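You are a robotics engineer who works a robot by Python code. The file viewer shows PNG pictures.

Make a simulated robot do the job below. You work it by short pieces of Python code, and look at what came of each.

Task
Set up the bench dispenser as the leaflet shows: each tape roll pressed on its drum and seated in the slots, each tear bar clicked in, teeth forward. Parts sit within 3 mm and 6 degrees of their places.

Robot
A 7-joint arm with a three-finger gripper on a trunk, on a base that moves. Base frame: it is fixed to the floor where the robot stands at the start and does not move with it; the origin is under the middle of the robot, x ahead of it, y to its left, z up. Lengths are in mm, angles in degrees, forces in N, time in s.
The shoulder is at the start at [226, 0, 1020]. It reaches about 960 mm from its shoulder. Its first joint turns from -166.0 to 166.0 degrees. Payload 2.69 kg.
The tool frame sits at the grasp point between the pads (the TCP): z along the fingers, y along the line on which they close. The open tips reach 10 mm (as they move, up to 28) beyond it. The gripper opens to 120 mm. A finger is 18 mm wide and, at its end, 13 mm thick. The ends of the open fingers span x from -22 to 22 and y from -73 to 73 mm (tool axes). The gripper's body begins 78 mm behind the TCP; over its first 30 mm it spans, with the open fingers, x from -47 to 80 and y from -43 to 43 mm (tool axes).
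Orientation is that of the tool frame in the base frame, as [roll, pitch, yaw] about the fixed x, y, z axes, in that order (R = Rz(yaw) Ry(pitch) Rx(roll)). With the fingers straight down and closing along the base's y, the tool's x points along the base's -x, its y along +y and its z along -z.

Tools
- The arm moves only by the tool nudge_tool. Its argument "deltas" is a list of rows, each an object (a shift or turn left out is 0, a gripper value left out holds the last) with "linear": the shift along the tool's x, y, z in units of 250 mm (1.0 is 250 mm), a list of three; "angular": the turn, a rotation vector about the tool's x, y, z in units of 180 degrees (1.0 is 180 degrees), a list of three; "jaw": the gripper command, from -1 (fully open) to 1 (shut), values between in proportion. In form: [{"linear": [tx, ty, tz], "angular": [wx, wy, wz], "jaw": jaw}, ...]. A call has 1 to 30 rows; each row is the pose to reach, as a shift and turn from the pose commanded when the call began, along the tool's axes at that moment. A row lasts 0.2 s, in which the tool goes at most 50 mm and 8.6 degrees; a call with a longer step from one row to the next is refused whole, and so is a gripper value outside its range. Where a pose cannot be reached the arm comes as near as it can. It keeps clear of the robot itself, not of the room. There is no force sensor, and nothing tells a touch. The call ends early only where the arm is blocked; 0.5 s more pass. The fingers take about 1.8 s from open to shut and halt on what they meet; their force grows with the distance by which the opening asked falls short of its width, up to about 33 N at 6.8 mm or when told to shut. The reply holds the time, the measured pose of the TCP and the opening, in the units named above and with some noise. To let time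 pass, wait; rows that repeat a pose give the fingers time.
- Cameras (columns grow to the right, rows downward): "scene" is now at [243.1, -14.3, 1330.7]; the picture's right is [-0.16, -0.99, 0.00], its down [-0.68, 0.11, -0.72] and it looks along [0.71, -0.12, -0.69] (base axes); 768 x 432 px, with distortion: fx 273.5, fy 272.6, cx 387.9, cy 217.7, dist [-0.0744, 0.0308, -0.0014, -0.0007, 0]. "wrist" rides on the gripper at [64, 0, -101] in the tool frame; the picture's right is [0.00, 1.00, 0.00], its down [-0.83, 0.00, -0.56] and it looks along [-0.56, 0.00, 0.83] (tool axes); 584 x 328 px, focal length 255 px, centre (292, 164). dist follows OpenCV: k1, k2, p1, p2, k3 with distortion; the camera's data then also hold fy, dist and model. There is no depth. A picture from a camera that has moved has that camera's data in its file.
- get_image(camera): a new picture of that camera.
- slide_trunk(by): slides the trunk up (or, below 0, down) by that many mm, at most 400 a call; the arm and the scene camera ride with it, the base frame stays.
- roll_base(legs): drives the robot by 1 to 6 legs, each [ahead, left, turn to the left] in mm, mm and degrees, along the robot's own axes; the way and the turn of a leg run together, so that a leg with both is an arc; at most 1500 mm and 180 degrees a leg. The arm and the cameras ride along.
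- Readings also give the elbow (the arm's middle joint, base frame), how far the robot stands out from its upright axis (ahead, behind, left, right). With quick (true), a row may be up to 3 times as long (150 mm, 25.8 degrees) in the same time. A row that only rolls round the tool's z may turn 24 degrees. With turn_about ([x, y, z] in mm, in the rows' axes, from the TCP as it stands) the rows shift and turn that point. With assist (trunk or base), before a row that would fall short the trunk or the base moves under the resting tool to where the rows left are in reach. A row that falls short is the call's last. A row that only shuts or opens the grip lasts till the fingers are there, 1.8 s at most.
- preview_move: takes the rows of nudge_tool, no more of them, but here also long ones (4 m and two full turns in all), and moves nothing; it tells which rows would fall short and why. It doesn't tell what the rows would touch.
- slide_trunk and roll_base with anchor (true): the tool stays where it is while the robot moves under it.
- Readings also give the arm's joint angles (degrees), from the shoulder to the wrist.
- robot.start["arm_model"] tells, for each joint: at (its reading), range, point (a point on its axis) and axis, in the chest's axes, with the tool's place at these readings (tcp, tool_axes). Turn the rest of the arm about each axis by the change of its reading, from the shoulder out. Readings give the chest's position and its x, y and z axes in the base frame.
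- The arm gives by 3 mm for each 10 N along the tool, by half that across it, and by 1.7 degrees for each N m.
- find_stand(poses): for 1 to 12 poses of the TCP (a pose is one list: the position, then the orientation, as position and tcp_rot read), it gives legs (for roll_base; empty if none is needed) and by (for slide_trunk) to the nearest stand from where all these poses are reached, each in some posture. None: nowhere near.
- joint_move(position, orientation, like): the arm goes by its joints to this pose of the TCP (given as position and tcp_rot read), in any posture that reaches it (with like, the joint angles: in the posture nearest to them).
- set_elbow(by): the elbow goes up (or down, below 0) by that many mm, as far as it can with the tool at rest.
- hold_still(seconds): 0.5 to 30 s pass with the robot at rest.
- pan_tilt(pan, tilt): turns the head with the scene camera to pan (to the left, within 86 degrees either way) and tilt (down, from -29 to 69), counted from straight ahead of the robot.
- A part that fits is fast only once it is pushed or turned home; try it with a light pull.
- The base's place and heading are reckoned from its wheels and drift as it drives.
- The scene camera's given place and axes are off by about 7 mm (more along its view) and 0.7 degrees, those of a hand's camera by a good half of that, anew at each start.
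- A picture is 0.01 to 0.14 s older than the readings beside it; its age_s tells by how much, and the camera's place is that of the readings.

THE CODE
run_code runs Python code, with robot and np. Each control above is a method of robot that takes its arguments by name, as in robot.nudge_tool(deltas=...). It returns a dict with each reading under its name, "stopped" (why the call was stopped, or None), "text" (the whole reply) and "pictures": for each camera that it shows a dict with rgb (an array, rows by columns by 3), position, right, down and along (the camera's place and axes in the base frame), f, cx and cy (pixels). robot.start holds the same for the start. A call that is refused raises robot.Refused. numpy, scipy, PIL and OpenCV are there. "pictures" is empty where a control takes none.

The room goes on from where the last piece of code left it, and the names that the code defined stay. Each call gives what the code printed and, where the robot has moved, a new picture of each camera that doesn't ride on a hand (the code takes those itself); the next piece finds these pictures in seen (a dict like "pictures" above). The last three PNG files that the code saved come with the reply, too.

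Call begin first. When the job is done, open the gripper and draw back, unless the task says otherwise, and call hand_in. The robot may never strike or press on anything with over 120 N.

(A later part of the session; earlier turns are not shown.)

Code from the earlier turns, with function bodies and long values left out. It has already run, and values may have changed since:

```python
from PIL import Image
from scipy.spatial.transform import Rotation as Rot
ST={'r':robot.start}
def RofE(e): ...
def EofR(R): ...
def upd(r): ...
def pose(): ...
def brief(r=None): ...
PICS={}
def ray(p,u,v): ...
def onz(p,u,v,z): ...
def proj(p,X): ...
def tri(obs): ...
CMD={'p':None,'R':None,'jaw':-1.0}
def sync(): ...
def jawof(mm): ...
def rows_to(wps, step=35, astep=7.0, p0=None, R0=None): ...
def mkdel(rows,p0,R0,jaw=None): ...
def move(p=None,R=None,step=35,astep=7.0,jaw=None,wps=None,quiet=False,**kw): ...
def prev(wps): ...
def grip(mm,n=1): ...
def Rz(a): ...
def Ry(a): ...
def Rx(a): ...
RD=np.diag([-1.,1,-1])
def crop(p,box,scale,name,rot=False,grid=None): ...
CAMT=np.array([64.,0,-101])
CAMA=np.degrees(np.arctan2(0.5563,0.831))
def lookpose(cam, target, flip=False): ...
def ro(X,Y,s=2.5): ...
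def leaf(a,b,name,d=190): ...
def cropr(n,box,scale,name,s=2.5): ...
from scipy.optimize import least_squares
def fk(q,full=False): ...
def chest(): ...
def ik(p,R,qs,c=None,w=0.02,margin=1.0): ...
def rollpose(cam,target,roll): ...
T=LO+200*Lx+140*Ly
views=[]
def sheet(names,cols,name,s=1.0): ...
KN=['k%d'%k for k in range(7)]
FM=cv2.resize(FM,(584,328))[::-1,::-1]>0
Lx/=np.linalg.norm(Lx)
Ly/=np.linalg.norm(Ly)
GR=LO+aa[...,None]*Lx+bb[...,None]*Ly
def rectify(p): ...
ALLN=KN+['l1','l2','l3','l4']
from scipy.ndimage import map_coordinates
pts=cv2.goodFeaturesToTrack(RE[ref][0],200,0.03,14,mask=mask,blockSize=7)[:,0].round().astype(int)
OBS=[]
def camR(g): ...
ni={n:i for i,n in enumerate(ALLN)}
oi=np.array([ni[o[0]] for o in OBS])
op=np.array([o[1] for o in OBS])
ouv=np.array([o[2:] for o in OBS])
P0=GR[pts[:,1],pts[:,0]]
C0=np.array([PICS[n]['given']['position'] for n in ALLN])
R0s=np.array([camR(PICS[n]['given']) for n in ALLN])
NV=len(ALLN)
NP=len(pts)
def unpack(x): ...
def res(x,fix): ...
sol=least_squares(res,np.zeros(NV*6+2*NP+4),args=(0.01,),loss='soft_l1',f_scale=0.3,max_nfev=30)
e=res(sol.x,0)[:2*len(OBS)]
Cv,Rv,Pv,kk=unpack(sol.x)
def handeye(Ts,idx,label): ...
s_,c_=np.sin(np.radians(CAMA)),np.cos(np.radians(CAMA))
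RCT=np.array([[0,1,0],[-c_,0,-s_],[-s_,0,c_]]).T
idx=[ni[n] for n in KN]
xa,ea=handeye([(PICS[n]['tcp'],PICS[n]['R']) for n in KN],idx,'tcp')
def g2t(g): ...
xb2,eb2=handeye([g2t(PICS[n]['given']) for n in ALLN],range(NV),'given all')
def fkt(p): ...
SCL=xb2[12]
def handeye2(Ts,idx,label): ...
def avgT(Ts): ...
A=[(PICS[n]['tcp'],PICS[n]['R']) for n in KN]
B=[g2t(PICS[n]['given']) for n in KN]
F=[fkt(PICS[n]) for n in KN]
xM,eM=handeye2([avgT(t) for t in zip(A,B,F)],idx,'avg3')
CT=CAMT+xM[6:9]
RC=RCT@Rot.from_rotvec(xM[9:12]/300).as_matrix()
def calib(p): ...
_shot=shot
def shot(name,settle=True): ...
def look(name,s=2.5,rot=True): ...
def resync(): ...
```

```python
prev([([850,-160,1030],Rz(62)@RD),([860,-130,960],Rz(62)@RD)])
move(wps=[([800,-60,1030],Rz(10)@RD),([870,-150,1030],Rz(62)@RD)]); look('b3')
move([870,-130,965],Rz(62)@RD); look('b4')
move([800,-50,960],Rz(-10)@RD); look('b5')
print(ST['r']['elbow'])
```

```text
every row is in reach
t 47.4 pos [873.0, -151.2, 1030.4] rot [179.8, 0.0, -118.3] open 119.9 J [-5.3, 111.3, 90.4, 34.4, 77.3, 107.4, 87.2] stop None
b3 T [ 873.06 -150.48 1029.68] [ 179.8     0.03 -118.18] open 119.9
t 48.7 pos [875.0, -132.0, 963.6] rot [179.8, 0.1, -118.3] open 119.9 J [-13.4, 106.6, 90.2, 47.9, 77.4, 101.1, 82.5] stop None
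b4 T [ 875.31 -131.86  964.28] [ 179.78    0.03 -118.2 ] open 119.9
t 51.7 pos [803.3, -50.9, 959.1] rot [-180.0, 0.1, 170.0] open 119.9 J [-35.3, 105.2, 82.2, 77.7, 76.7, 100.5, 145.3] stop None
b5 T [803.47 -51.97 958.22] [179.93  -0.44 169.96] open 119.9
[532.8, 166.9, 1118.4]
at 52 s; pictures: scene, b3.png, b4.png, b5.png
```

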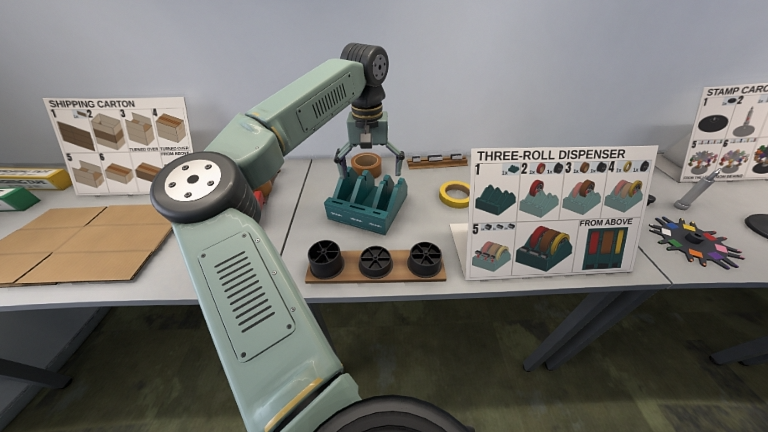

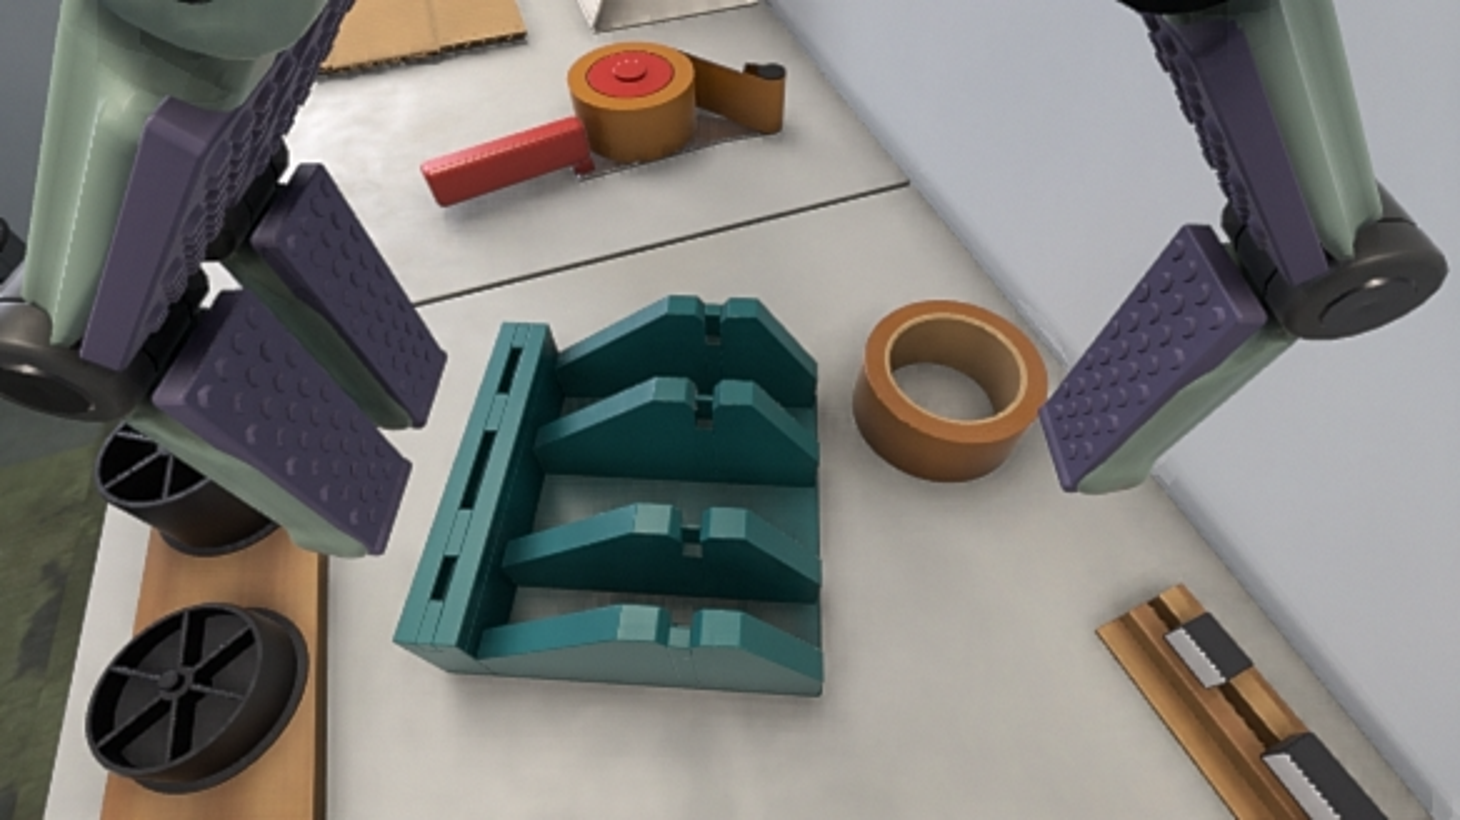

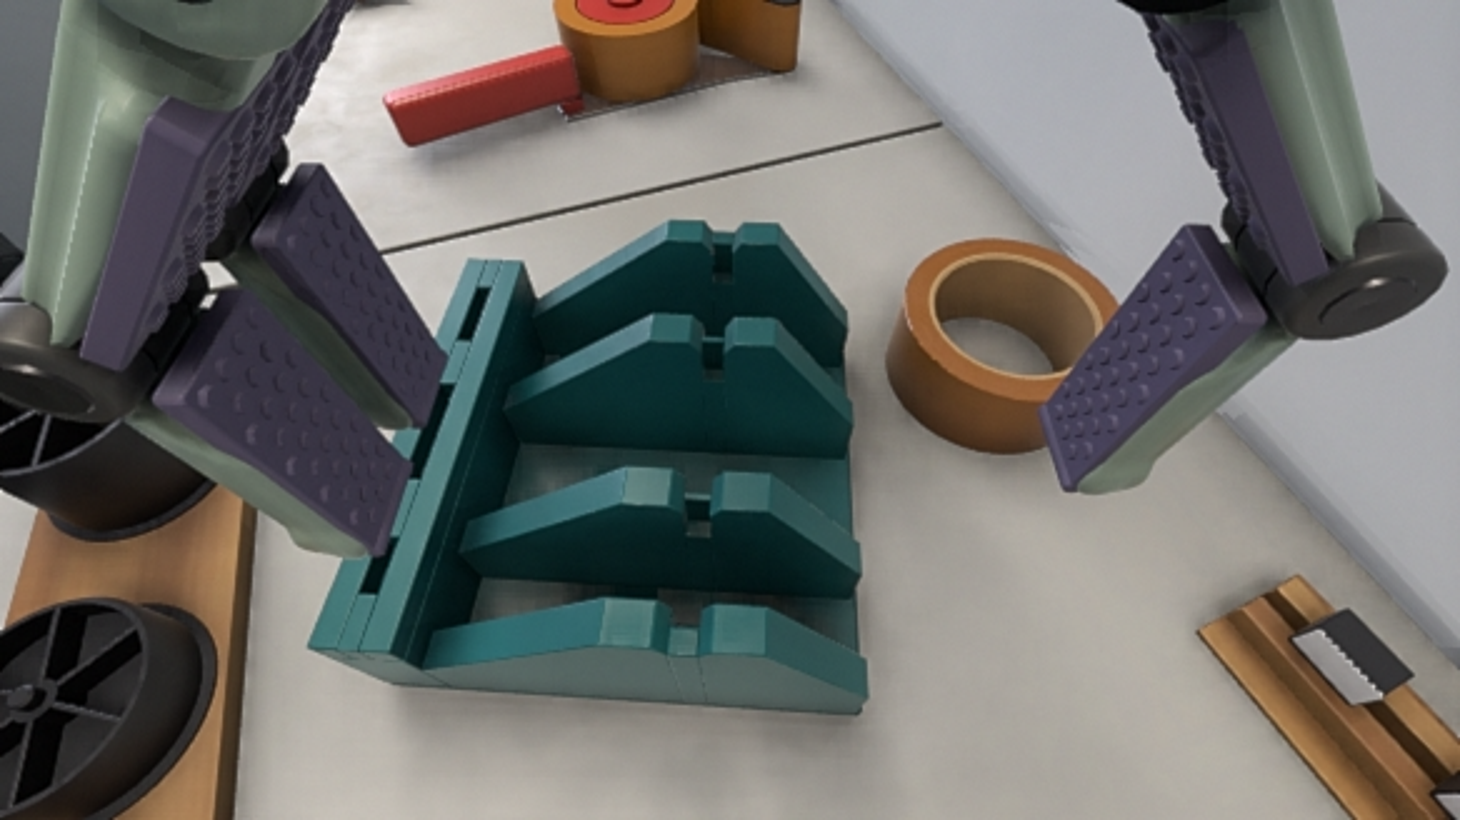

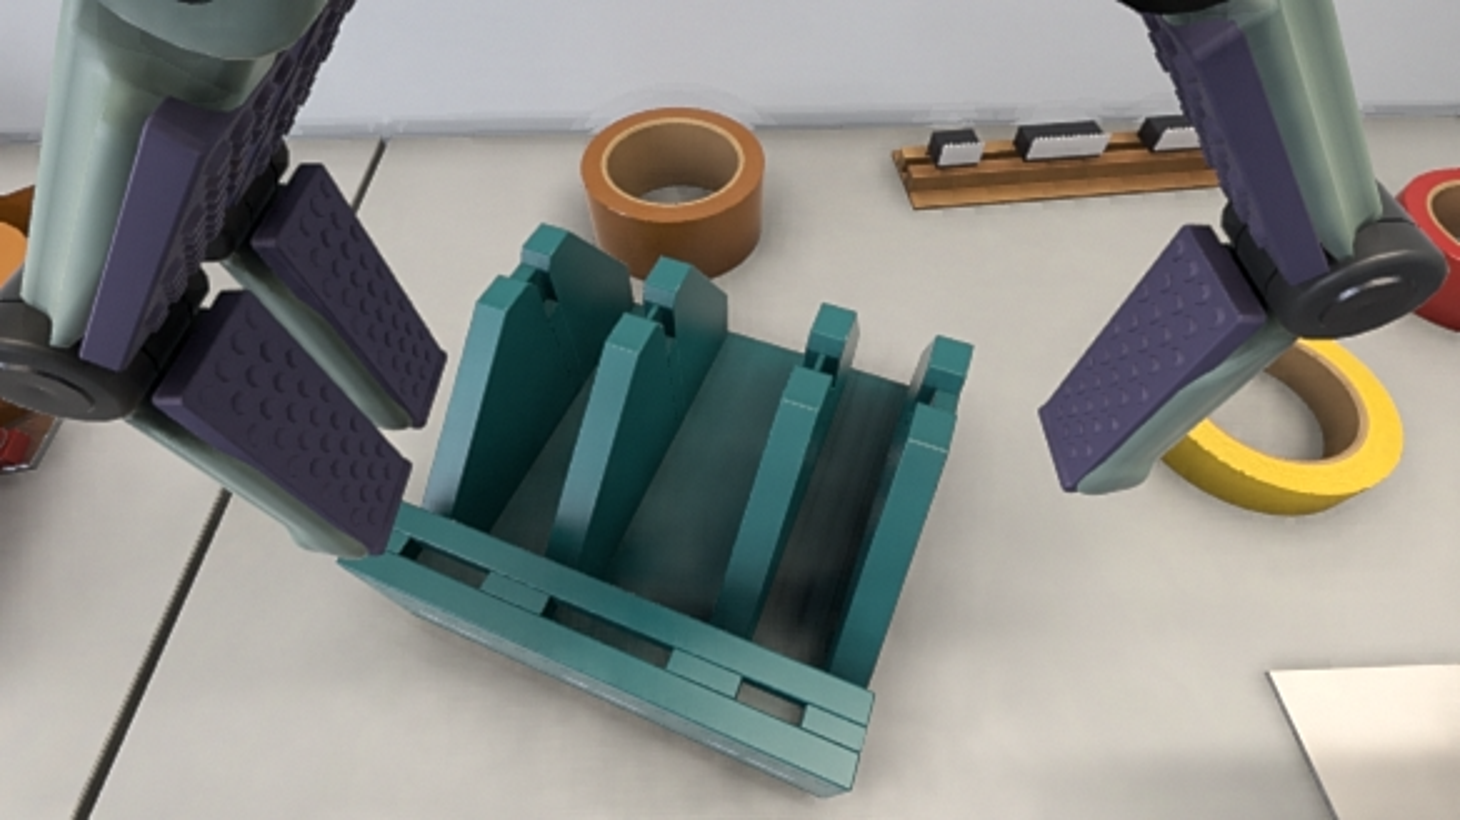

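```python
def T3(label=None,**kw):
    X,e=tri([(n,*ro(*xy)) for n,xy in kw.items()])
    if label: print(label,X,np.round(e,1))
    return X
FRt=T3('FRt',b1=(640,253),b2=(790,512),b3=(395,641),b4=(309,646),b5=(851,790))
FLt=T3('FLt',b1=(374,153),b2=(419,491),b3=(504,323),b4=(469,259),b5=(338,560))
BRt=T3('beamBR',b1=(664,213),b2=(791,464),b3=(459,646),b4=(390,652),b5=(874,692))
AF=T3('apexF',b3=(618,639),b4=(599,643),b5=(946,451))
AB=T3('apexB',b3=(740,646),b4=(766,653),b5=(972,345))
FRb=T3('FRb',b1=(654,308),b2=(783,559),b3=(445,672),b4=(393,684))
BRb=T3('BRb',b3=(821,695),b4=(859,713),b1=(765,113))
LAF=T3('LapexF',b3=(669,296),b4=(670,221),b5=(477,303),b2=(459,296))
LAB=T3('LapexB',b3=(757,299),b4=(778,224),b5=(542,224),b2=(483,240))
dl=(FLt-FRt);print(np.linalg.norm(dl),np.degrees(np.arctan2(-dl[0],dl[1])))
ey=dl/np.linalg.norm(dl);ey[2]=0;ex=np.cross(ey,[0,0,1])
for X in [FLt,BRt,AF,AB,FRb,BRb,LAF,LAB]: print((X-FRt)@ex,(X-FRt)@ey,X[2])
T3('axleR',b1=(817,433),b2=(1083,667),a1=(735,580))
T3('axleM',b1=(586,438),b2=(826,772),b3=(166,680),b4=(22,696))
T3('boardFR',b1=(895,542),b2=(1181,749),a1=(798,681))
T3('boardBR',b1=(884,393),b2=(1068,574),a1=(811,547))
T3('holderFL',b2=(739,181),b3=(1095,631),b4=(1198,632),b5=(914,209))
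T3('holderBL',b3=(1183,585),b4=(1299,575),b5=(893,150),b2=(711,141))
T3('seam/wall',b3=(909,183),b4=(942,124),b5=(383,141),a1=(491,126))
T3('leafback',b1=(931,263),b2=(1021,413),b5=(1267,672),a1=(872,443))
T3('leaffront',b1=(979,550),b2=(1257,719),a1=(872,701))
T3('leaftop',a2=(862,652),a1=(988,204),l1=(319,103));
```

```text
FRt [748.1  -75.84 842.84] [2.5 2.  0.8 0.7 0.8]
FLt [841.96  78.19 843.67] [1.7 1.  0.4 0.8 0.4]
beamBR [771.77 -90.42 843.33] [0.6 0.8 0.9 0.8 0.1]
apexF [ 834.7  -127.68  872.07] [0.3 0.2 0.2]
apexB [ 875.02 -152.    872.73] [0.1 0.1 0.2]
FRb [748.05 -76.36 783.79] [0.7 1.2 0.8 0.9]
BRb [ 910.46 -172.82  780.75] [0.5 0.4 0.8]
LapexF [926.61  25.32 873.97] [0.1 0.6 1.6 1.7]
LapexB [967.5    1.67 873.01] [0.4 0.2 0.6 0.2]
180.37013107901973 -31.357912352186894
-1.8671288694517766e-15 180.36630850572087 843.6691283408054
27.80013638435379 -0.13270396127677045 843.328500137226
100.92996319344435 0.7987932004731211 872.0708366024803
148.01340001971434 1.0036668679502703 872.7280736923052
0.22841613188182913 -0.4725872954315622 783.7863544468114
189.10999074134733 1.6665427771813075 780.7456155257184
99.80071087743205 179.2738791287694 873.9746194541522
147.0184433438525 180.35635623074614 873.0078839949135
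axleR [ 630.04 -153.1   835.76] [0.6 1.7 1.4]
axleM [648.5  -36.59 823.07] [1.  1.1 0.6 0.4]
boardFR [ 580.11 -192.01  791.5 ] [1.3 1.1 0.4]
boardBR [ 666.77 -205.34  792.78] [1.6 0.9 1.1]
holderFL [1053.61 -212.79  782.5 ] [0.6 0.1 0.2 0.7]
holderBL [1112.18 -216.39  784.59] [0.3 0.5 0.3 0.6]
seam/wall [1198.68  141.07  773.91] [0.6 1.1 1.8 2.1]
leafback [ 760.29 -261.31  781.94] [1.3 2.1 0.9 2.2]
leaffront [ 570.67 -237.93  785.73] [1.3 1.6 0.3]
leaftop [ 719.04 -255.81 1042.62] [1.5 0.9 0.7]
at 52 s; pictures: none, as the robot has not moved
```

```python
resync()
move(wps=[([720,20,980],Rz(-8)@RD),([620,50,930],Rz(-8)@RD)]); look('b6')
resync()
move([600,-110,920],Rz(-8)@RD); look('b7')
move([650,-70,930],Rz(82)@RD); look('b8')
```

```text
t 54.8 pos [623.6, 51.5, 929.7] rot [179.8, 0.4, 171.6] open 119.9 J [-69.1, 101.7, 73.6, 119.5, 72.0, 97.9, 135.1] stop None
b6 T [622.87  51.54 929.37] [179.8    0.33 171.61] open 119.9
t 57.3 pos [596.7, -110.5, 919.5] rot [180.0, 0.0, 172.2] open 119.9 J [-47.5, 106.2, 76.7, 122.1, 69.1, 92.3, 111.0] stop None
b7 T [ 596.33 -111.43  920.01] [-179.75   -0.15  172.17] open 119.9
t 60.7 pos [648.5, -69.8, 931.8] rot [179.9, -0.1, -97.7] open 119.9 J [-51.3, 109.7, 79.7, 113.6, 67.7, 91.0, 33.5] stop None
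b8 T [648.44 -69.54 931.8 ] [179.83  -0.09 -97.87] open 119.9
at 61 s; pictures: scene, b6.png, b7.png, b8.png
```

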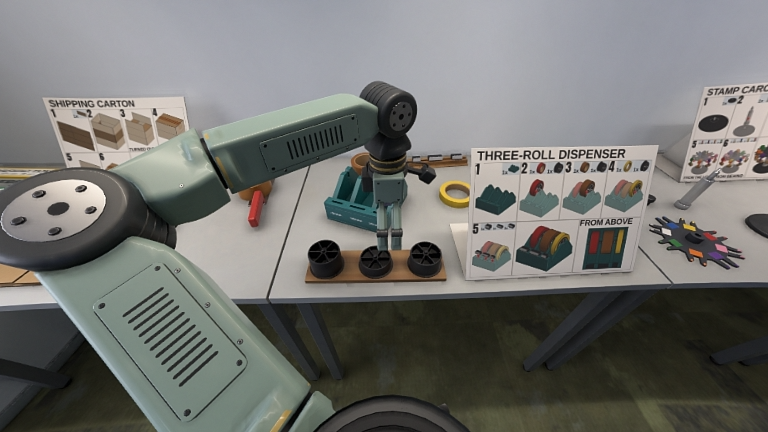

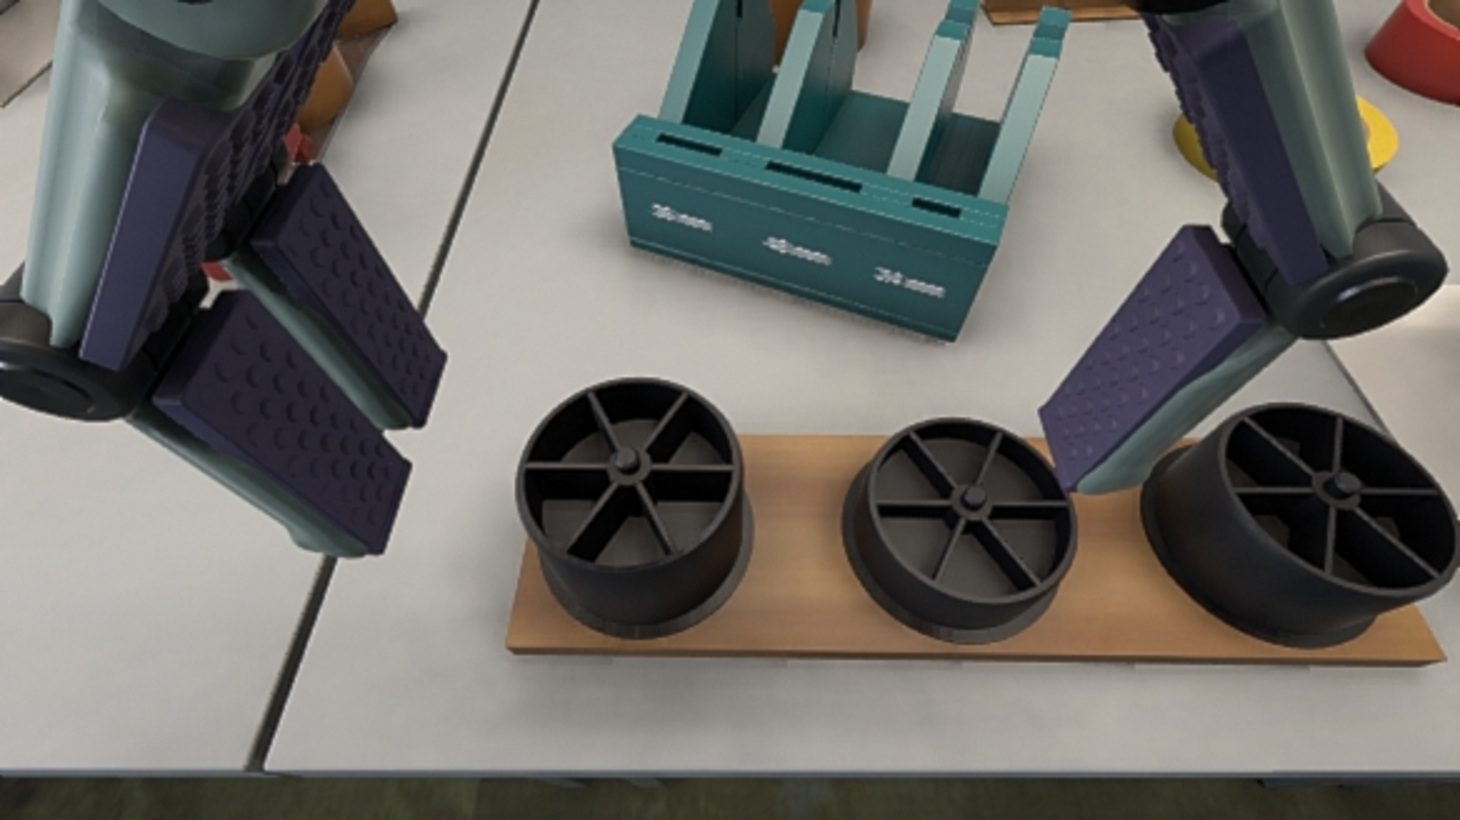

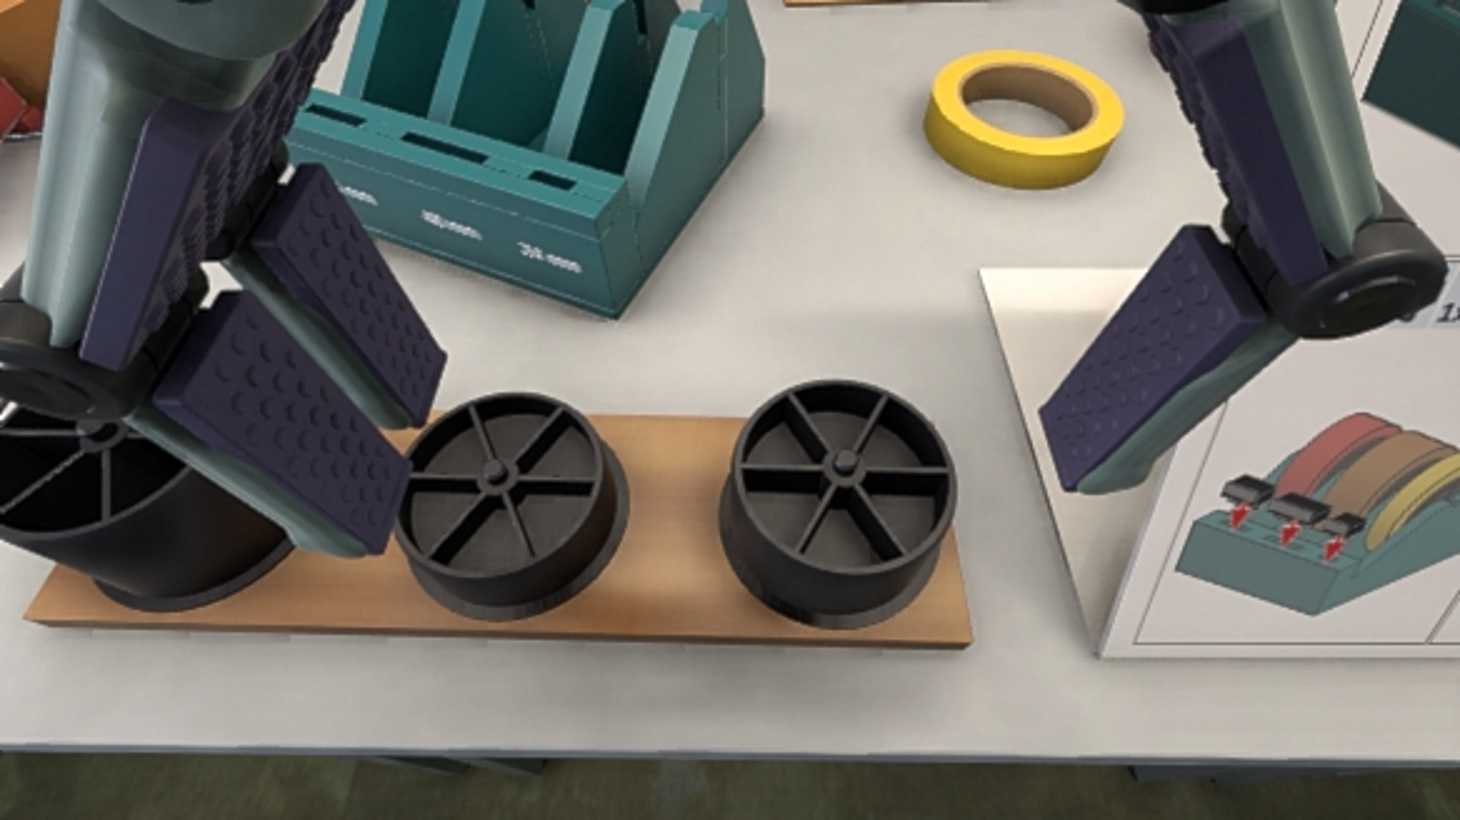

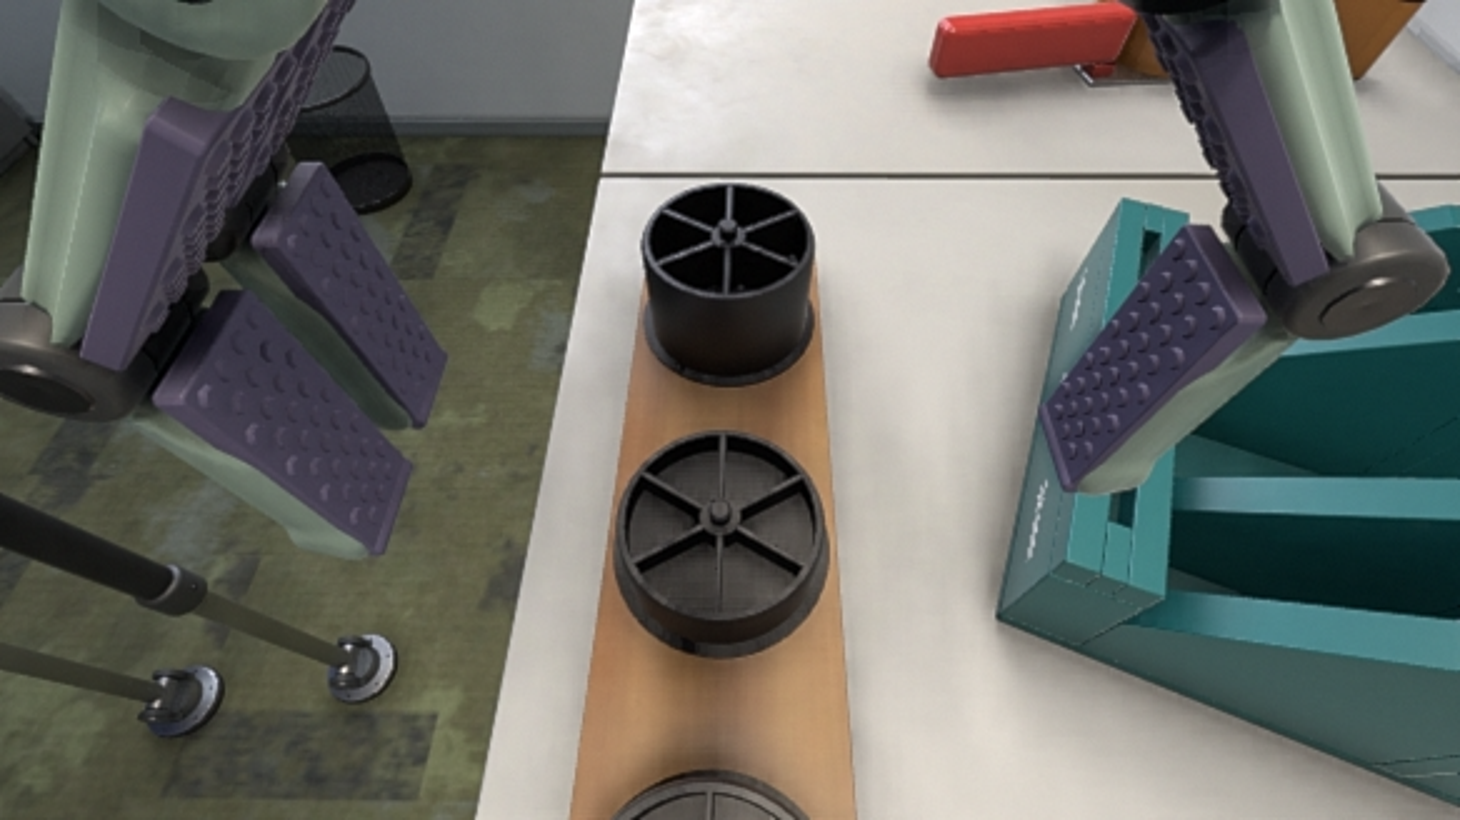

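```python
from PIL import ImageDraw
from scipy.ndimage import gaussian_filter
def pose_pert(p,d):
    M=np.stack([p['right'],p['down'],p['along']],1)@Rot.from_rotvec(np.radians(d[3:])).as_matrix()
    return dict(position=p['position']+d[:3],right=M[:,0],down=M[:,1],along=M[:,2],f=p['f'],cx=p['cx'],cy=p['cy'])
def visible(P,cam,inside,start=1.2,L=200):
    d=cam-P; d/=np.linalg.norm(d,axis=1)[:,None]
    t=np.r_[np.arange(start,20,1.0),np.arange(20,L,2.0)]
    Q=P[:,None]+d[:,None]*t[None,:,None]
    return ~inside(Q.reshape(-1,3)).reshape(len(P),-1).any(1)
def find_edges(p,P,Tn,w,thr=6,mask=None):
    if 'f32' not in p: p['f32']=gaussian_filter(p['rgb'].astype(np.float32),(0.5,0.5,0))
    uv=proj(p,P); t=proj(p,P+Tn*0.3)-uv; L=np.linalg.norm(t,axis=1); t/=np.maximum(L,1e-9)[:,None]; n=np.stack([-t[:,1],t[:,0]],1)
    s=np.arange(-w-1,w+1.01,0.25)
    prof=0
    for a in (-1,0,1):
        Q=uv[:,None]+n[:,None]*s[None,:,None]+a*t[:,None]
        prof=prof+np.stack([map_coordinates(p['f32'][...,c],[Q[...,1],Q[...,0]],order=1,mode='nearest') for c in range(3)],-1)/3
    g=np.linalg.norm(prof[:,4:]-prof[:,:-4],axis=-1)/1.73; g=gaussian_filter(g,(0,1.0)); s2=s[2:-2]
    pk=(g[:,1:-1]>=g[:,:-2])&(g[:,1:-1]>=g[:,2:])
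    sc=np.where(pk,g[:,1:-1],0)*np.exp(-0.5*(s2[1:-1]/(0.8*w))**2)
    k=sc.argmax(1)+1; i=np.arange(len(P))
    den=g[i,k-1]-2*g[i,k]+g[i,k+1]; off=np.where(den<0,0.5*(g[i,k-1]-g[i,k+1])/np.minimum(den,-1e-6),0)
    d=s2[k]+off*0.25
    H,W=p['rgb'].shape[:2]
    ok=(sc.max(1)>0)&(g[i,k]>thr)&(uv[:,0]>3)&(uv[:,0]<W-4)&(uv[:,1]>3)&(uv[:,1]<H-4)&(L>0.03)&((P-p['position'])@p['along']>20)
    m=p.get('mask',FM) if mask is None else mask
    ok&=~m[np.clip(uv[:,1].round().astype(int),0,H-1),np.clip(uv[:,0].round().astype(int),0,W-1)]
    return ok,uv+n*d[:,None],n
def efit(model,x0,views,sig,ws=(5,3,2,1.5),vs=(0.4,0.06),thr=6,pr=True,occ=None):
    # model(x,cam)->(P,T,inside); sig: prior sigma per parameter (0 = fixed)
    x0=np.array(x0,float);sig=np.array(sig,float);fr=sig>0;x=x0.copy();nv=len(views);D=np.zeros((nv,6));vsg=np.array([vs[0]]*3+[vs[1]]*3)
    for w in ws:
        M=[]
        for j,n in enumerate(views):
            p=PICS[n]; q=dict(p);q.update(pose_pert(p,D[j]))
            P,Tn,ins=model(x,q['position']); ok,uv,nn=find_edges(q,P,Tn,w,thr); p['f32']=q['f32']
            if ins is not None: ok&=visible(P,q['position'],ins)
            if occ is not None: ok&=visible(P,q['position'],occ)
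            M.append((ok,uv[ok],nn[ok]))
        def f(y):
            xx=x0.copy();xx[fr]+=y[:fr.sum()];DD=y[fr.sum():].reshape(nv,6)*vsg;out=[]
            for j,n in enumerate(views):
                q=pose_pert(PICS[n],DD[j]);ok,uv,nn=M[j]
                e=((proj(q,model(xx,q['position'])[0][ok])-uv)*nn).sum(1)
                c=0.12*w+0.15
                out.append(np.sign(e)*c*np.sqrt(np.log1p((e/c)**2))/0.8)
            return np.r_[np.concatenate(out),y[:fr.sum()]/sig[fr],y[fr.sum():]]
        s=least_squares(f,np.r_[(x-x0)[fr],(D/vsg).ravel()],max_nfev=12)
        x=x0.copy();x[fr]+=s.x[:fr.sum()];D=s.x[fr.sum():].reshape(nv,6)*vsg
    sd=np.zeros(len(x));sd[fr]=np.sqrt(np.diag(np.linalg.inv(s.jac.T@s.jac)))[:fr.sum()]
    info=[]
    for j,n in enumerate(views):
        q=pose_pert(PICS[n],D[j]);ok,uv,nn=M[j]
        e=((proj(q,model(x,q['position'])[0][ok])-uv)*nn).sum(1)
        info.append((n,int(ok.sum()),round(float(np.median(abs(e))),2) if ok.any() else None)); PICS[n]['D']=D[j]
    if pr: print('x',x,'\n sd',sd,'\n',info)
    return x,D
def overlay(n,items,name,s=5,box=None,rot=True,pert=True,pad=12,vis=True):
    p=PICS[n];q=pose_pert(p,p.get('D',np.zeros(6))) if pert else p
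    UV=[]
    for it in items:
        if isinstance(it,tuple):
            P,Tn,ins=it[0](it[1],q['position'])
            if ins is not None and vis: P=P[visible(P,q['position'],ins)]
        else: P=np.atleast_2d(it)
        UV.append(proj(q,P))
    H,W=p['rgb'].shape[:2]
    if box is None:
        A=np.concatenate(UV); box=(int(max(0,A[:,0].min()-pad)),int(max(0,A[:,1].min()-pad)),int(min(W,A[:,0].max()+pad)),int(min(H,A[:,1].max()+pad)))
    x0,y0,x1,y1=box; s=min(s,1500/(x1-x0),1000/(y1-y0))
    im=Image.fromarray(p['rgb']).crop(box).resize((int((x1-x0)*s),int((y1-y0)*s)),Image.BICUBIC);d=ImageDraw.Draw(im)
    for uv,col in zip(UV,[(255,0,255),(0,255,0),(0,255,255),(255,255,0),(255,80,0)]*3):
        for u,v in uv:
            X,Y=(u+0.5-x0)*s,(v+0.5-y0)*s; d.rectangle([X-1,Y-1,X,Y],fill=col)
    if rot: im=im.rotate(180)
    if name: im.save(name+'.png')
    return im
def circ(c,r,n=60,ax=None):
    a=np.linspace(0,2*np.pi,n,endpoint=False); A=np.eye(3) if ax is None else ax
    return c+r*(np.cos(a)[:,None]*A[:,0]+np.sin(a)[:,None]*A[:,1]),-np.sin(a)[:,None]*A[:,0]+np.cos(a)[:,None]*A[:,1]
def sil(c,r,z0,z1,cam,n=8,ax=None):
    A=np.eye(3) if ax is None else ax
    v=A.T@(cam-c);dist=np.hypot(v[0],v[1]);a0=np.arctan2(v[1],v[0]);da=np.arccos(min(1,r/dist))
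    P=[]
    for a in (a0+da,a0-da):
        P+= [c+A@[r*np.cos(a),r*np.sin(a),z] for z in np.linspace(z0,z1,n)]
    return np.array(P),np.tile(A[:,2],(2*n,1))
def cat(L): return np.concatenate([l[0] for l in L]),np.concatenate([l[1] for l in L])
def seg(a,b,n=None,trim=0.12):
    a=np.array(a,float);b=np.array(b,float);n=n or 6
    t=np.linspace(trim,1-trim,n)[:,None]; return a+(b-a)*t,np.tile((b-a)/np.linalg.norm(b-a),(n,1))
def drum(x,cam):
    cx,cy,zt,rt,ri,rb,zb,rf=x; c=np.array([cx,cy,0.])
    top=circ(c+[0,0,zt],rt); inn=circ(c+[0,0,zt],ri); fl=circ(c+[0,0,zb+1],rf)
    P,Tn=cat([top,inn,fl,sil(c,rb,zb+6,zt-6,cam)])
    def ins(Q):
        r=np.hypot(Q[:,0]-cx,Q[:,1]-cy); return ((r<rb-0.4)&(Q[:,2]<zt-0.2)&(Q[:,2]>zb))
    return P,Tn,ins
DR={}
for nm,x0,vw in [('R',[630,-153,831,37,35,38,791,42],['b1','b2','b6','b7']),('M',[648.5,-36.6,819,37,35,38,791,42],['b1','b2','b3','b6','b7','b8']),('L',[666,80,843,37,35,38,791,42],['b6','b7','b8'])]:
    DR[nm],D=efit(drum,x0,vw,[5,5,5,2,2,2,3,2],ws=(6,4,3,2,1.5),thr=4); print(D)
    overlay({'R':'b7','M':'b8','L':'b6'}[nm],[(drum,DR[nm])],'c'+nm,s=7)
```

```text
x [ 629.55 -152.71  832.7    35.3    35.29   40.5   791.38   40.91] 
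 sd [0.32 0.41 0.67 0.13 0.13 0.26 0.98 0.25] 
 [('b1', 164, 0.2), ('b2', 164, 0.45), ('b6', 122, 0.59), ('b7', 158, 0.12)]
[[ 0.5  -0.16  0.08 -0.06 -0.01 -0.01]
 [-0.26  0.14  0.03  0.04 -0.01  0.01]
 [-0.2   0.11  0.05  0.01 -0.02  0.  ]
 [-0.04 -0.1  -0.18  0.01  0.    0.01]]
x [648.35 -36.83 818.2   35.83  35.83  41.31 789.74  41.74] 
 sd [0.22 0.22 0.45 0.08 0.08 0.14 0.62 0.13] 
 [('b1', 164, 0.13), ('b2', 78, 0.36), ('b3', 161, 0.09), ('b6', 151, 0.09), ('b7', 130, 0.1), ('b8', 147, 0.12)]
[[ 0.45  0.16  0.21 -0.07  0.03  0.02]
 [ 0.53 -0.14  0.16 -0.07  0.02 -0.  ]
 [-0.29  0.09  0.1   0.    0.04  0.01]
 [-0.55  0.02 -0.24  0.05 -0.01  0.02]
 [-0.2   0.19  0.05  0.01  0.02 -0.  ]
 [ 0.06 -0.32 -0.25  0.04 -0.01 -0.  ]]
x [666.05  79.12 843.63  35.53  35.52  36.96 791.8   41.56] 
 sd [0.39 0.47 0.59 0.14 0.14 0.2  0.81 0.19] 
 [('b6', 157, 0.1), ('b7', 42, 0.49), ('b8', 172, 0.12)]
[[-0.06 -0.05 -0.01  0.01 -0.01 -0.  ]
 [-0.13 -0.16 -0.29  0.01 -0.02 -0.02]
 [ 0.19  0.21  0.28 -0.04 -0.01  0.01]]
at 61 s; pictures: cR.png, cM.png, cL.png
```

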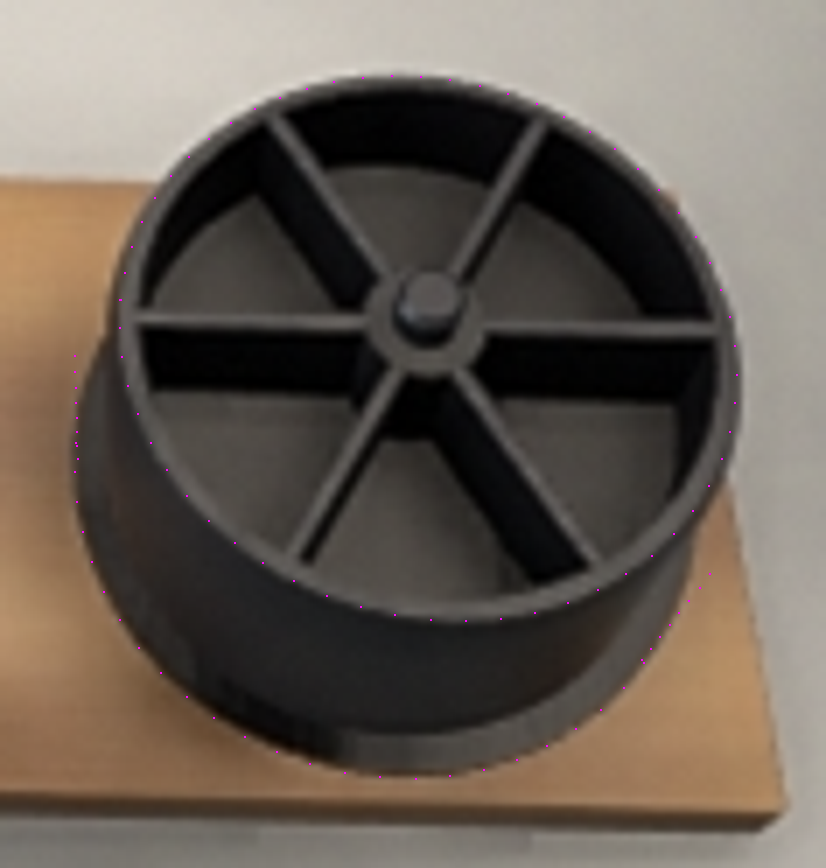

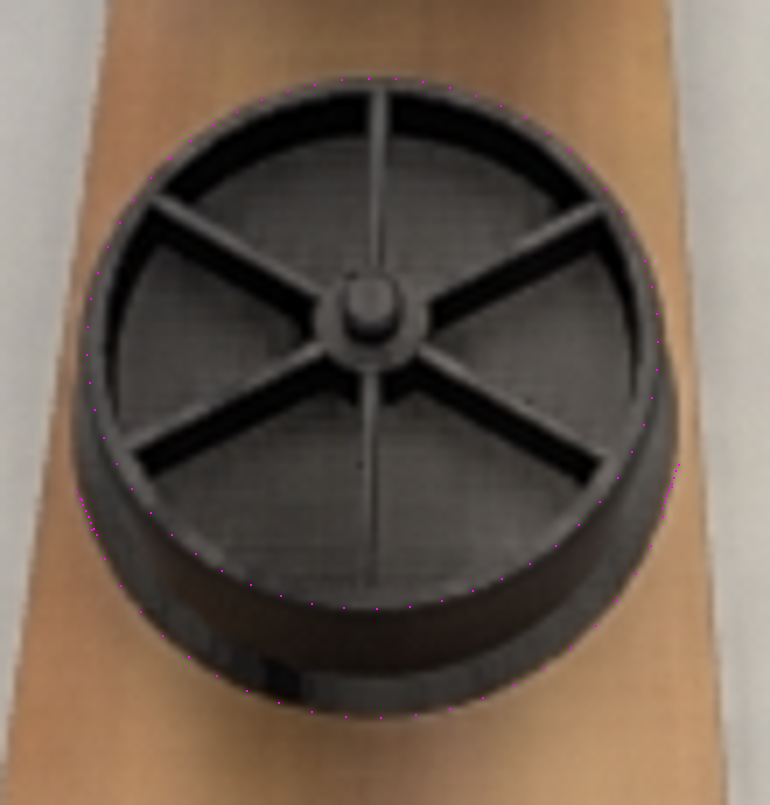

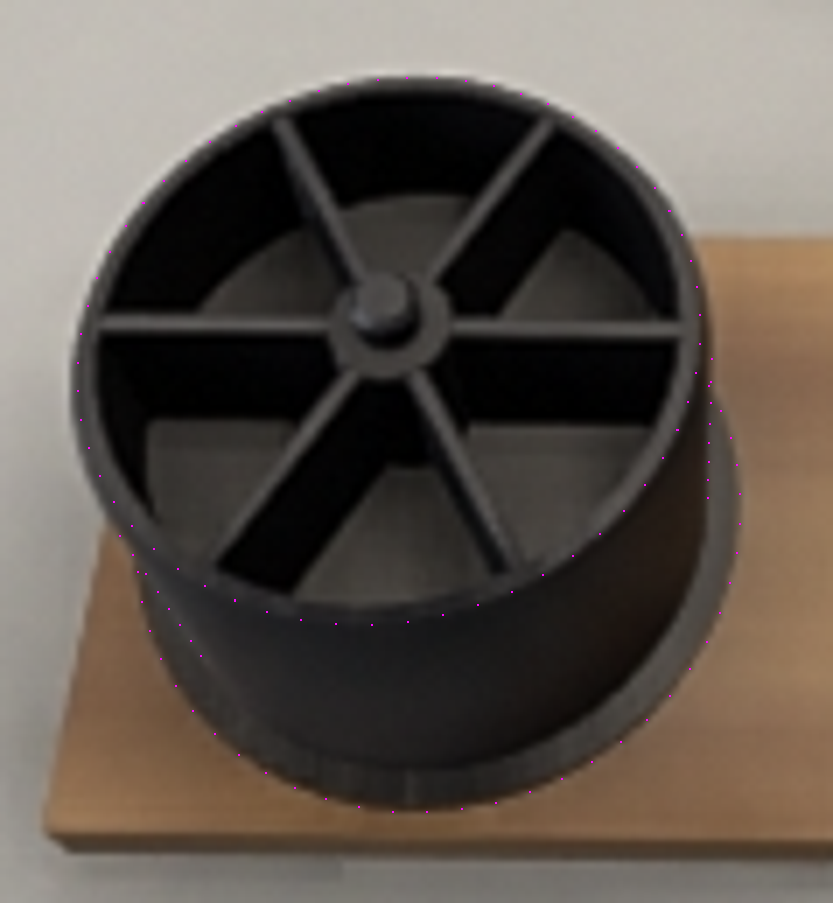

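```python
ZT=782.5
def dframe(x): return np.array([x[0],x[1],x[3]]),Rz(x[2])
# dispenser frame: origin front right corner on the table, x to the back, y to the left
def disp(x,cam):
    O,R=dframe(x)
    t,b3,b2,b1,hb,db,ha,xa,wa,ws,cw,hf,xb,hr,xs,sw,m3,m2,m1=x[4:]
    W=4*t+b1+b2+b3; ys=[0,t+b3,2*t+b3+b2,3*t+b3+b2+b1]; L=[]
    L+=[seg([0,0,hb],[0,W,hb],16,.05),seg([db,0,hb],[db,W,hb],16,.05),seg([0,0,hb],[db,0,hb],4,.2),seg([0,W,hb],[db,W,hb],4,.2),seg([0,0,0],[0,0,hb]),seg([0,W,0],[0,W,hb]),seg([0,0,0],[0,W,0],10),seg([0,0,0],[xb,0,0],10)]
    for y in ys:
        for yy in (y,y+t):
            L+=[seg([db,yy,hf],[xa-wa,yy,ha],7),seg([xa+wa,yy,ha],[xb,yy,hr],5),seg([xa-wa,yy,ha],[xa-cw,yy,ha],2,.3),seg([xa+wa,yy,ha],[xa+cw,yy,ha],2,.3),seg([xa-ws,yy,ha-7],[xa-ws,yy,ha-17],2,.2),seg([xa+ws,yy,ha-7],[xa+ws,yy,ha-17],2,.2)]
        for xx in (xa-wa,xa+wa,xa-cw,xa+cw): L.append(seg([xx,y,ha],[xx,y+t,ha],3,.25))
    for y,b,m in zip(ys,(b3,b2,b1),(m3,m2,m1)):
        c=y+t+b/2
        L+=[seg([xs+s*sw,c-m,hb],[xs+s*sw,c+m,hb],5,.2) for s in (-1,1)]+[seg([xs-sw,c+s*m,hb],[xs+sw,c+s*m,hb],2,.35) for s in (-1,1)]
    P,Tn=cat(L)
    def ins(Q):
        q=(Q-O)@R; X,Y,Z=q.T; e=0.25
        o=(X>e)&(X<db-e)&(Y>e)&(Y<W-e)&(Z<hb-e)&(Z>0)
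        H=np.interp(X,[db,xa-wa,xa-cw,xa-ws,xa-ws+.01,xa+ws-.01,xa+ws,xa+cw,xa+wa,xb],[hf,ha,ha,ha-4,ha-20,ha-20,ha-4,ha,ha,hr])
        for y in ys: o|=(Y>y+e)&(Y<y+t-e)&(X>db-1)&(X<xb)&(Z<H-e)&(Z>0)
        return o
    return O+P@R.T,Tn@R.T,ins
DN='x y yaw z t b3 b2 b1 hb db ha xa wa ws cw hf xb hr xs sw m3 m2 m1'.split()
xd=[748.3,-76.3,-31.2,782.5, 14,29.5,53.5,41.5,61,28,90.5,124,24,5,8,36,188,36,13,4.5,11,23,17]
sg=[3,3,1,2]+[1.5]*19
XD,D=efit(disp,xd,['b1','b2','b3','b4','b5','b6','b7','b8'],sg,ws=(4,3,2,1.5,1.5),thr=5); print(dict(zip(DN,XD.round(1))));print(D)
overlay('b4',[(disp,XD)],'c1');overlay('b5',[(disp,XD)],'c2')
for n,pp in [('b8',[(634,0),(478,815)]),('b6',[(0,770),(1460,772)]),('b7',[(0,744),(1460,756)])]:
    print([onz(PICS[n],*ro(*q_),ZT) for q_ in pp])
```

```text
x [747.47 -75.76 -31.13 782.19  13.76  30.08  54.12  41.88  62.03  27.74
  90.26 124.5   23.71   4.34   8.48  36.02 187.22  35.45  13.72   3.43
  10.45  22.39  16.32] 
 sd [0.22 0.21 0.04 0.46 0.08 0.13 0.17 0.18 0.3  0.15 0.33 0.19 0.12 0.2
 0.13 0.4  0.92 1.24 0.14 0.09 0.18 0.22 0.25] 
 [('b1', 233, 0.14), ('b2', 263, 0.17), ('b3', 288, 0.11), ('b4', 251, 0.15), ('b5', 264, 0.21), ('b6', 208, 0.21), ('b7', 152, 0.15), ('b8', 76, 0.12)]
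{'x': np.float64(747.5), 'y': np.float64(-75.8), 'yaw': np.float64(-31.1), 'z': np.float64(782.2), 't': np.float64(13.8), 'b3': np.float64(30.1), 'b2': np.float64(54.1), 'b1': np.float64(41.9), 'hb': np.float64(62.0), 'db': np.float64(27.7), 'ha': np.float64(90.3), 'xa': np.float64(124.5), 'wa': np.float64(23.7), 'ws': np.float64(4.3), 'cw': np.float64(8.5), 'hf': np.float64(36.0), 'xb': np.float64(187.2), 'hr': np.float64(35.4), 'xs': np.float64(13.7), 'sw': np.float64(3.4), 'm3': np.float64(10.5), 'm2': np.float64(22.4), 'm1': np.float64(16.3)}
[[ 0.36 -0.07  0.36 -0.08  0.    0.01]
 [-0.12  0.51 -0.27  0.06  0.05  0.01]
 [-0.18 -0.1  -0.03  0.03  0.02  0.01]
 [-0.    0.14 -0.19  0.01  0.    0.01]
 [-0.1   0.38 -0.02  0.    0.03  0.01]
 [-0.19 -0.1  -0.02  0.01 -0.01  0.02]
 [-0.01 -0.2   0.21 -0.03 -0.01  0.02]
 [ 0.27 -0.56 -0.02  0.04 -0.04  0.02]]
[array([633.9 , 436.37, 782.5 ]), array([ 559.44, -113.71,  782.5 ])]
[array([614.86, 298.46, 782.5 ]), array([ 548.73, -178.85,  782.5 ])]
[array([590.25, 127.48, 782.5 ]), array([ 527.56, -339.69,  782.5 ])]
at 61 s; pictures: c1.png, c2.png
```

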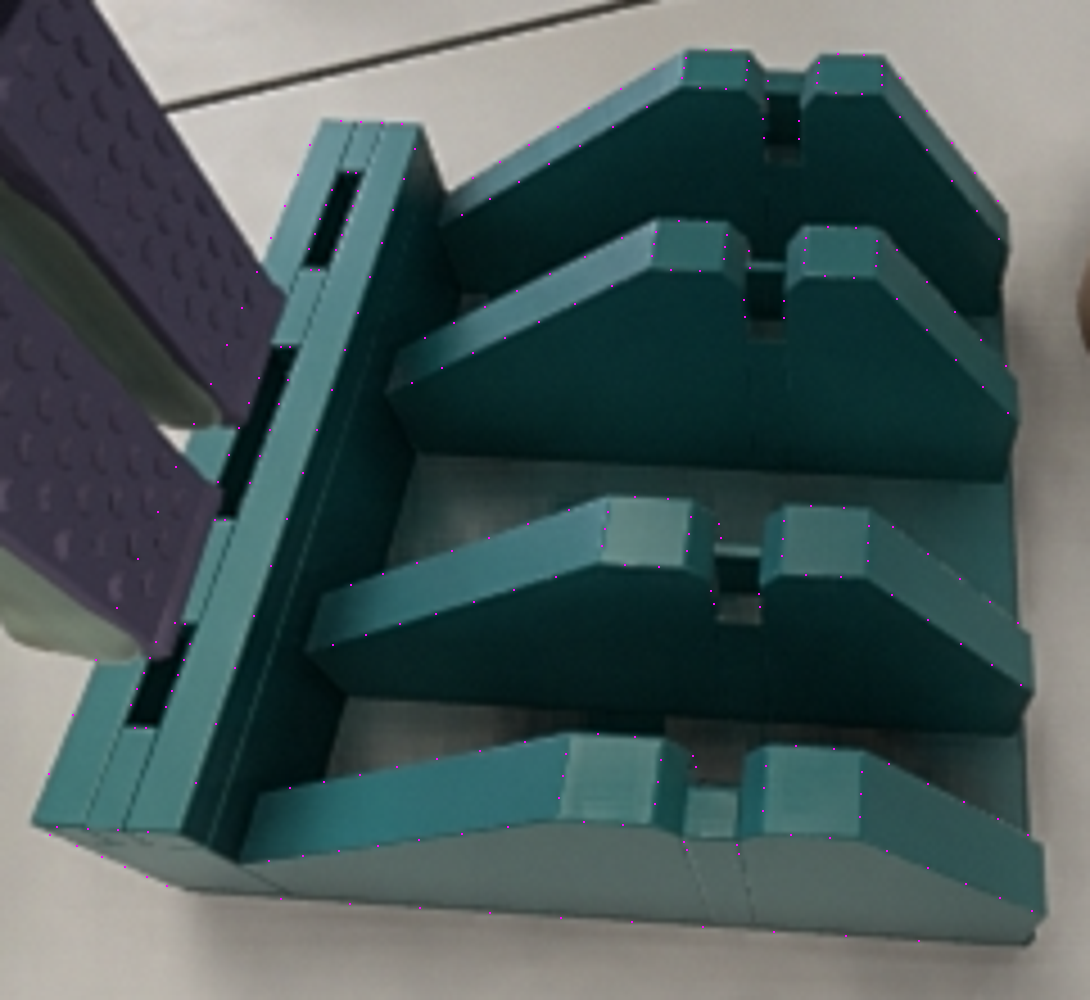

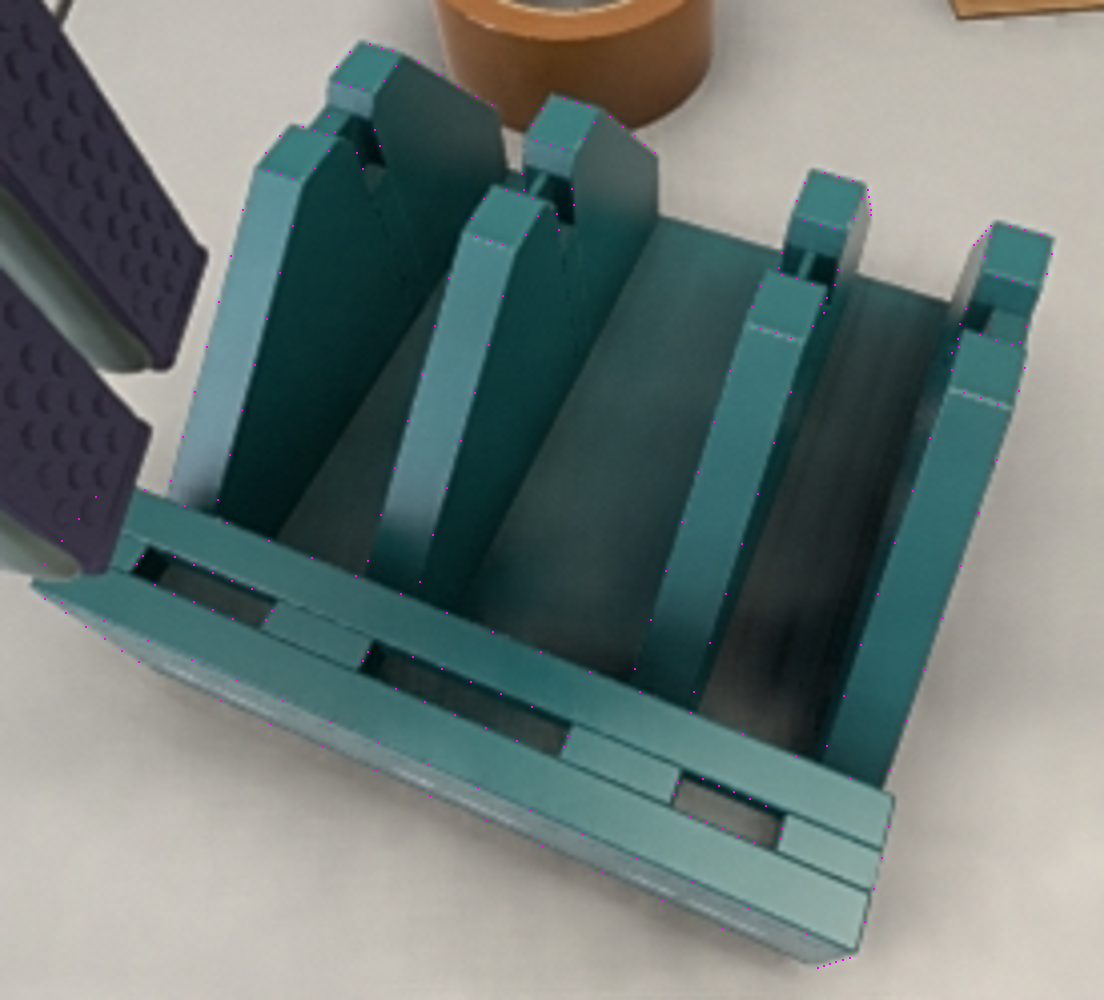

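```python
def rollflat(x,cam):
    cx,cy,zb,w,ro_,ri=x; c=np.array([cx,cy,0.])
    P,Tn=cat([circ(c+[0,0,zb+w],ro_),circ(c+[0,0,zb+w],ri),circ(c+[0,0,zb+.3],ro_),circ(c+[0,0,zb+.3],ri),sil(c,ro_,zb+3,zb+w-3,cam,4)])
    def ins(Q):
        r=np.hypot(Q[:,0]-cx,Q[:,1]-cy); return (r<ro_-0.15)&(r>ri+0.15)&(Q[:,2]<zb+w-0.2)&(Q[:,2]>zb)
    return P,Tn,ins
print(T3(a2=(838,331),b2=(1110,115)),T3(a2=(722,518),b2=(992,246),b1=(983,100),b7=(1027,96)),T3(b2=(552,182),b3=(957,368),b5=(673,161),a1=(646,157)))
dins=disp(XD,None)[2]
RL={}
RL['red'],_=efit(rollflat,[942,-500,ZT,36,52,38],['a2','b2','b5'],[5,5,0.5,0.3,2,1],ws=(5,3,2,1.5))
RL['yellow'],_=efit(rollflat,[873,-323,ZT,24,55.5,38],['a2','b1','b2','b5','b7'],[5,5,0.5,0.3,2,1],ws=(5,3,2,1.5))
RL['brown'],_=efit(rollflat,[1052,-66,ZT,48,53,38],['a1','b2','b3','b4','b5'],[5,5,0.5,0.3,2,1],ws=(5,3,2,1.5),occ=dins)
overlay('a2',[(rollflat,RL[k]) for k in RL],'c1')
O,Rd=dframe(XD)
def onplane(p,u,v,P0,n):
    o,d=ray(p,u,v); return o+d*((P0-o)@n)/(d@n)
# slot bottom seen in b4 (walls 2,3,4 right faces)
cropr('b4',(640,200,800,680),6,'c2')
for (X,Y),yy in [((697,536),13.76+30.08),((713,370),2*13.76+30.08+54.12),((721,281),3*13.76+30.08+54.12+41.88)]:
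    print((onplane(PICS['b4'],*ro(X,Y),O+Rd@[0,yy,0],Rd[:,1])-O)@Rd)
```

```text
[ 942.07 -501.95  821.21] [ 870.03 -320.44  808.88] [1068.14  -61.27  823.94]
x [ 942.3  -505.21  782.56   35.55   50.64   37.02] 
 sd [0.74 0.92 0.48 0.25 0.22 0.23] 
 [('a2', 179, 0.16), ('b2', 146, 0.21), ('b5', 0, None)]
x [ 872.71 -322.9   781.66   22.95   54.24   38.01] 
 sd [0.45 0.46 0.42 0.16 0.12 0.13] 
 [('a2', 186, 0.13), ('b1', 181, 0.14), ('b2', 182, 0.13), ('b5', 89, 0.17), ('b7', 177, 0.15)]
x [1064.67  -61.68  781.57   46.92   52.16   37.39] 
 sd [0.55 0.31 0.42 0.2  0.13 0.12] 
 [('a1', 158, 0.19), ('b2', 151, 0.12), ('b3', 170, 0.14), ('b4', 136, 0.2), ('b5', 159, 0.16)]
[124.19  43.84  67.3 ]
[124.79 111.72  73.89]
[124.04 167.36  67.86]
at 61 s; pictures: c1.png, c2.png
```

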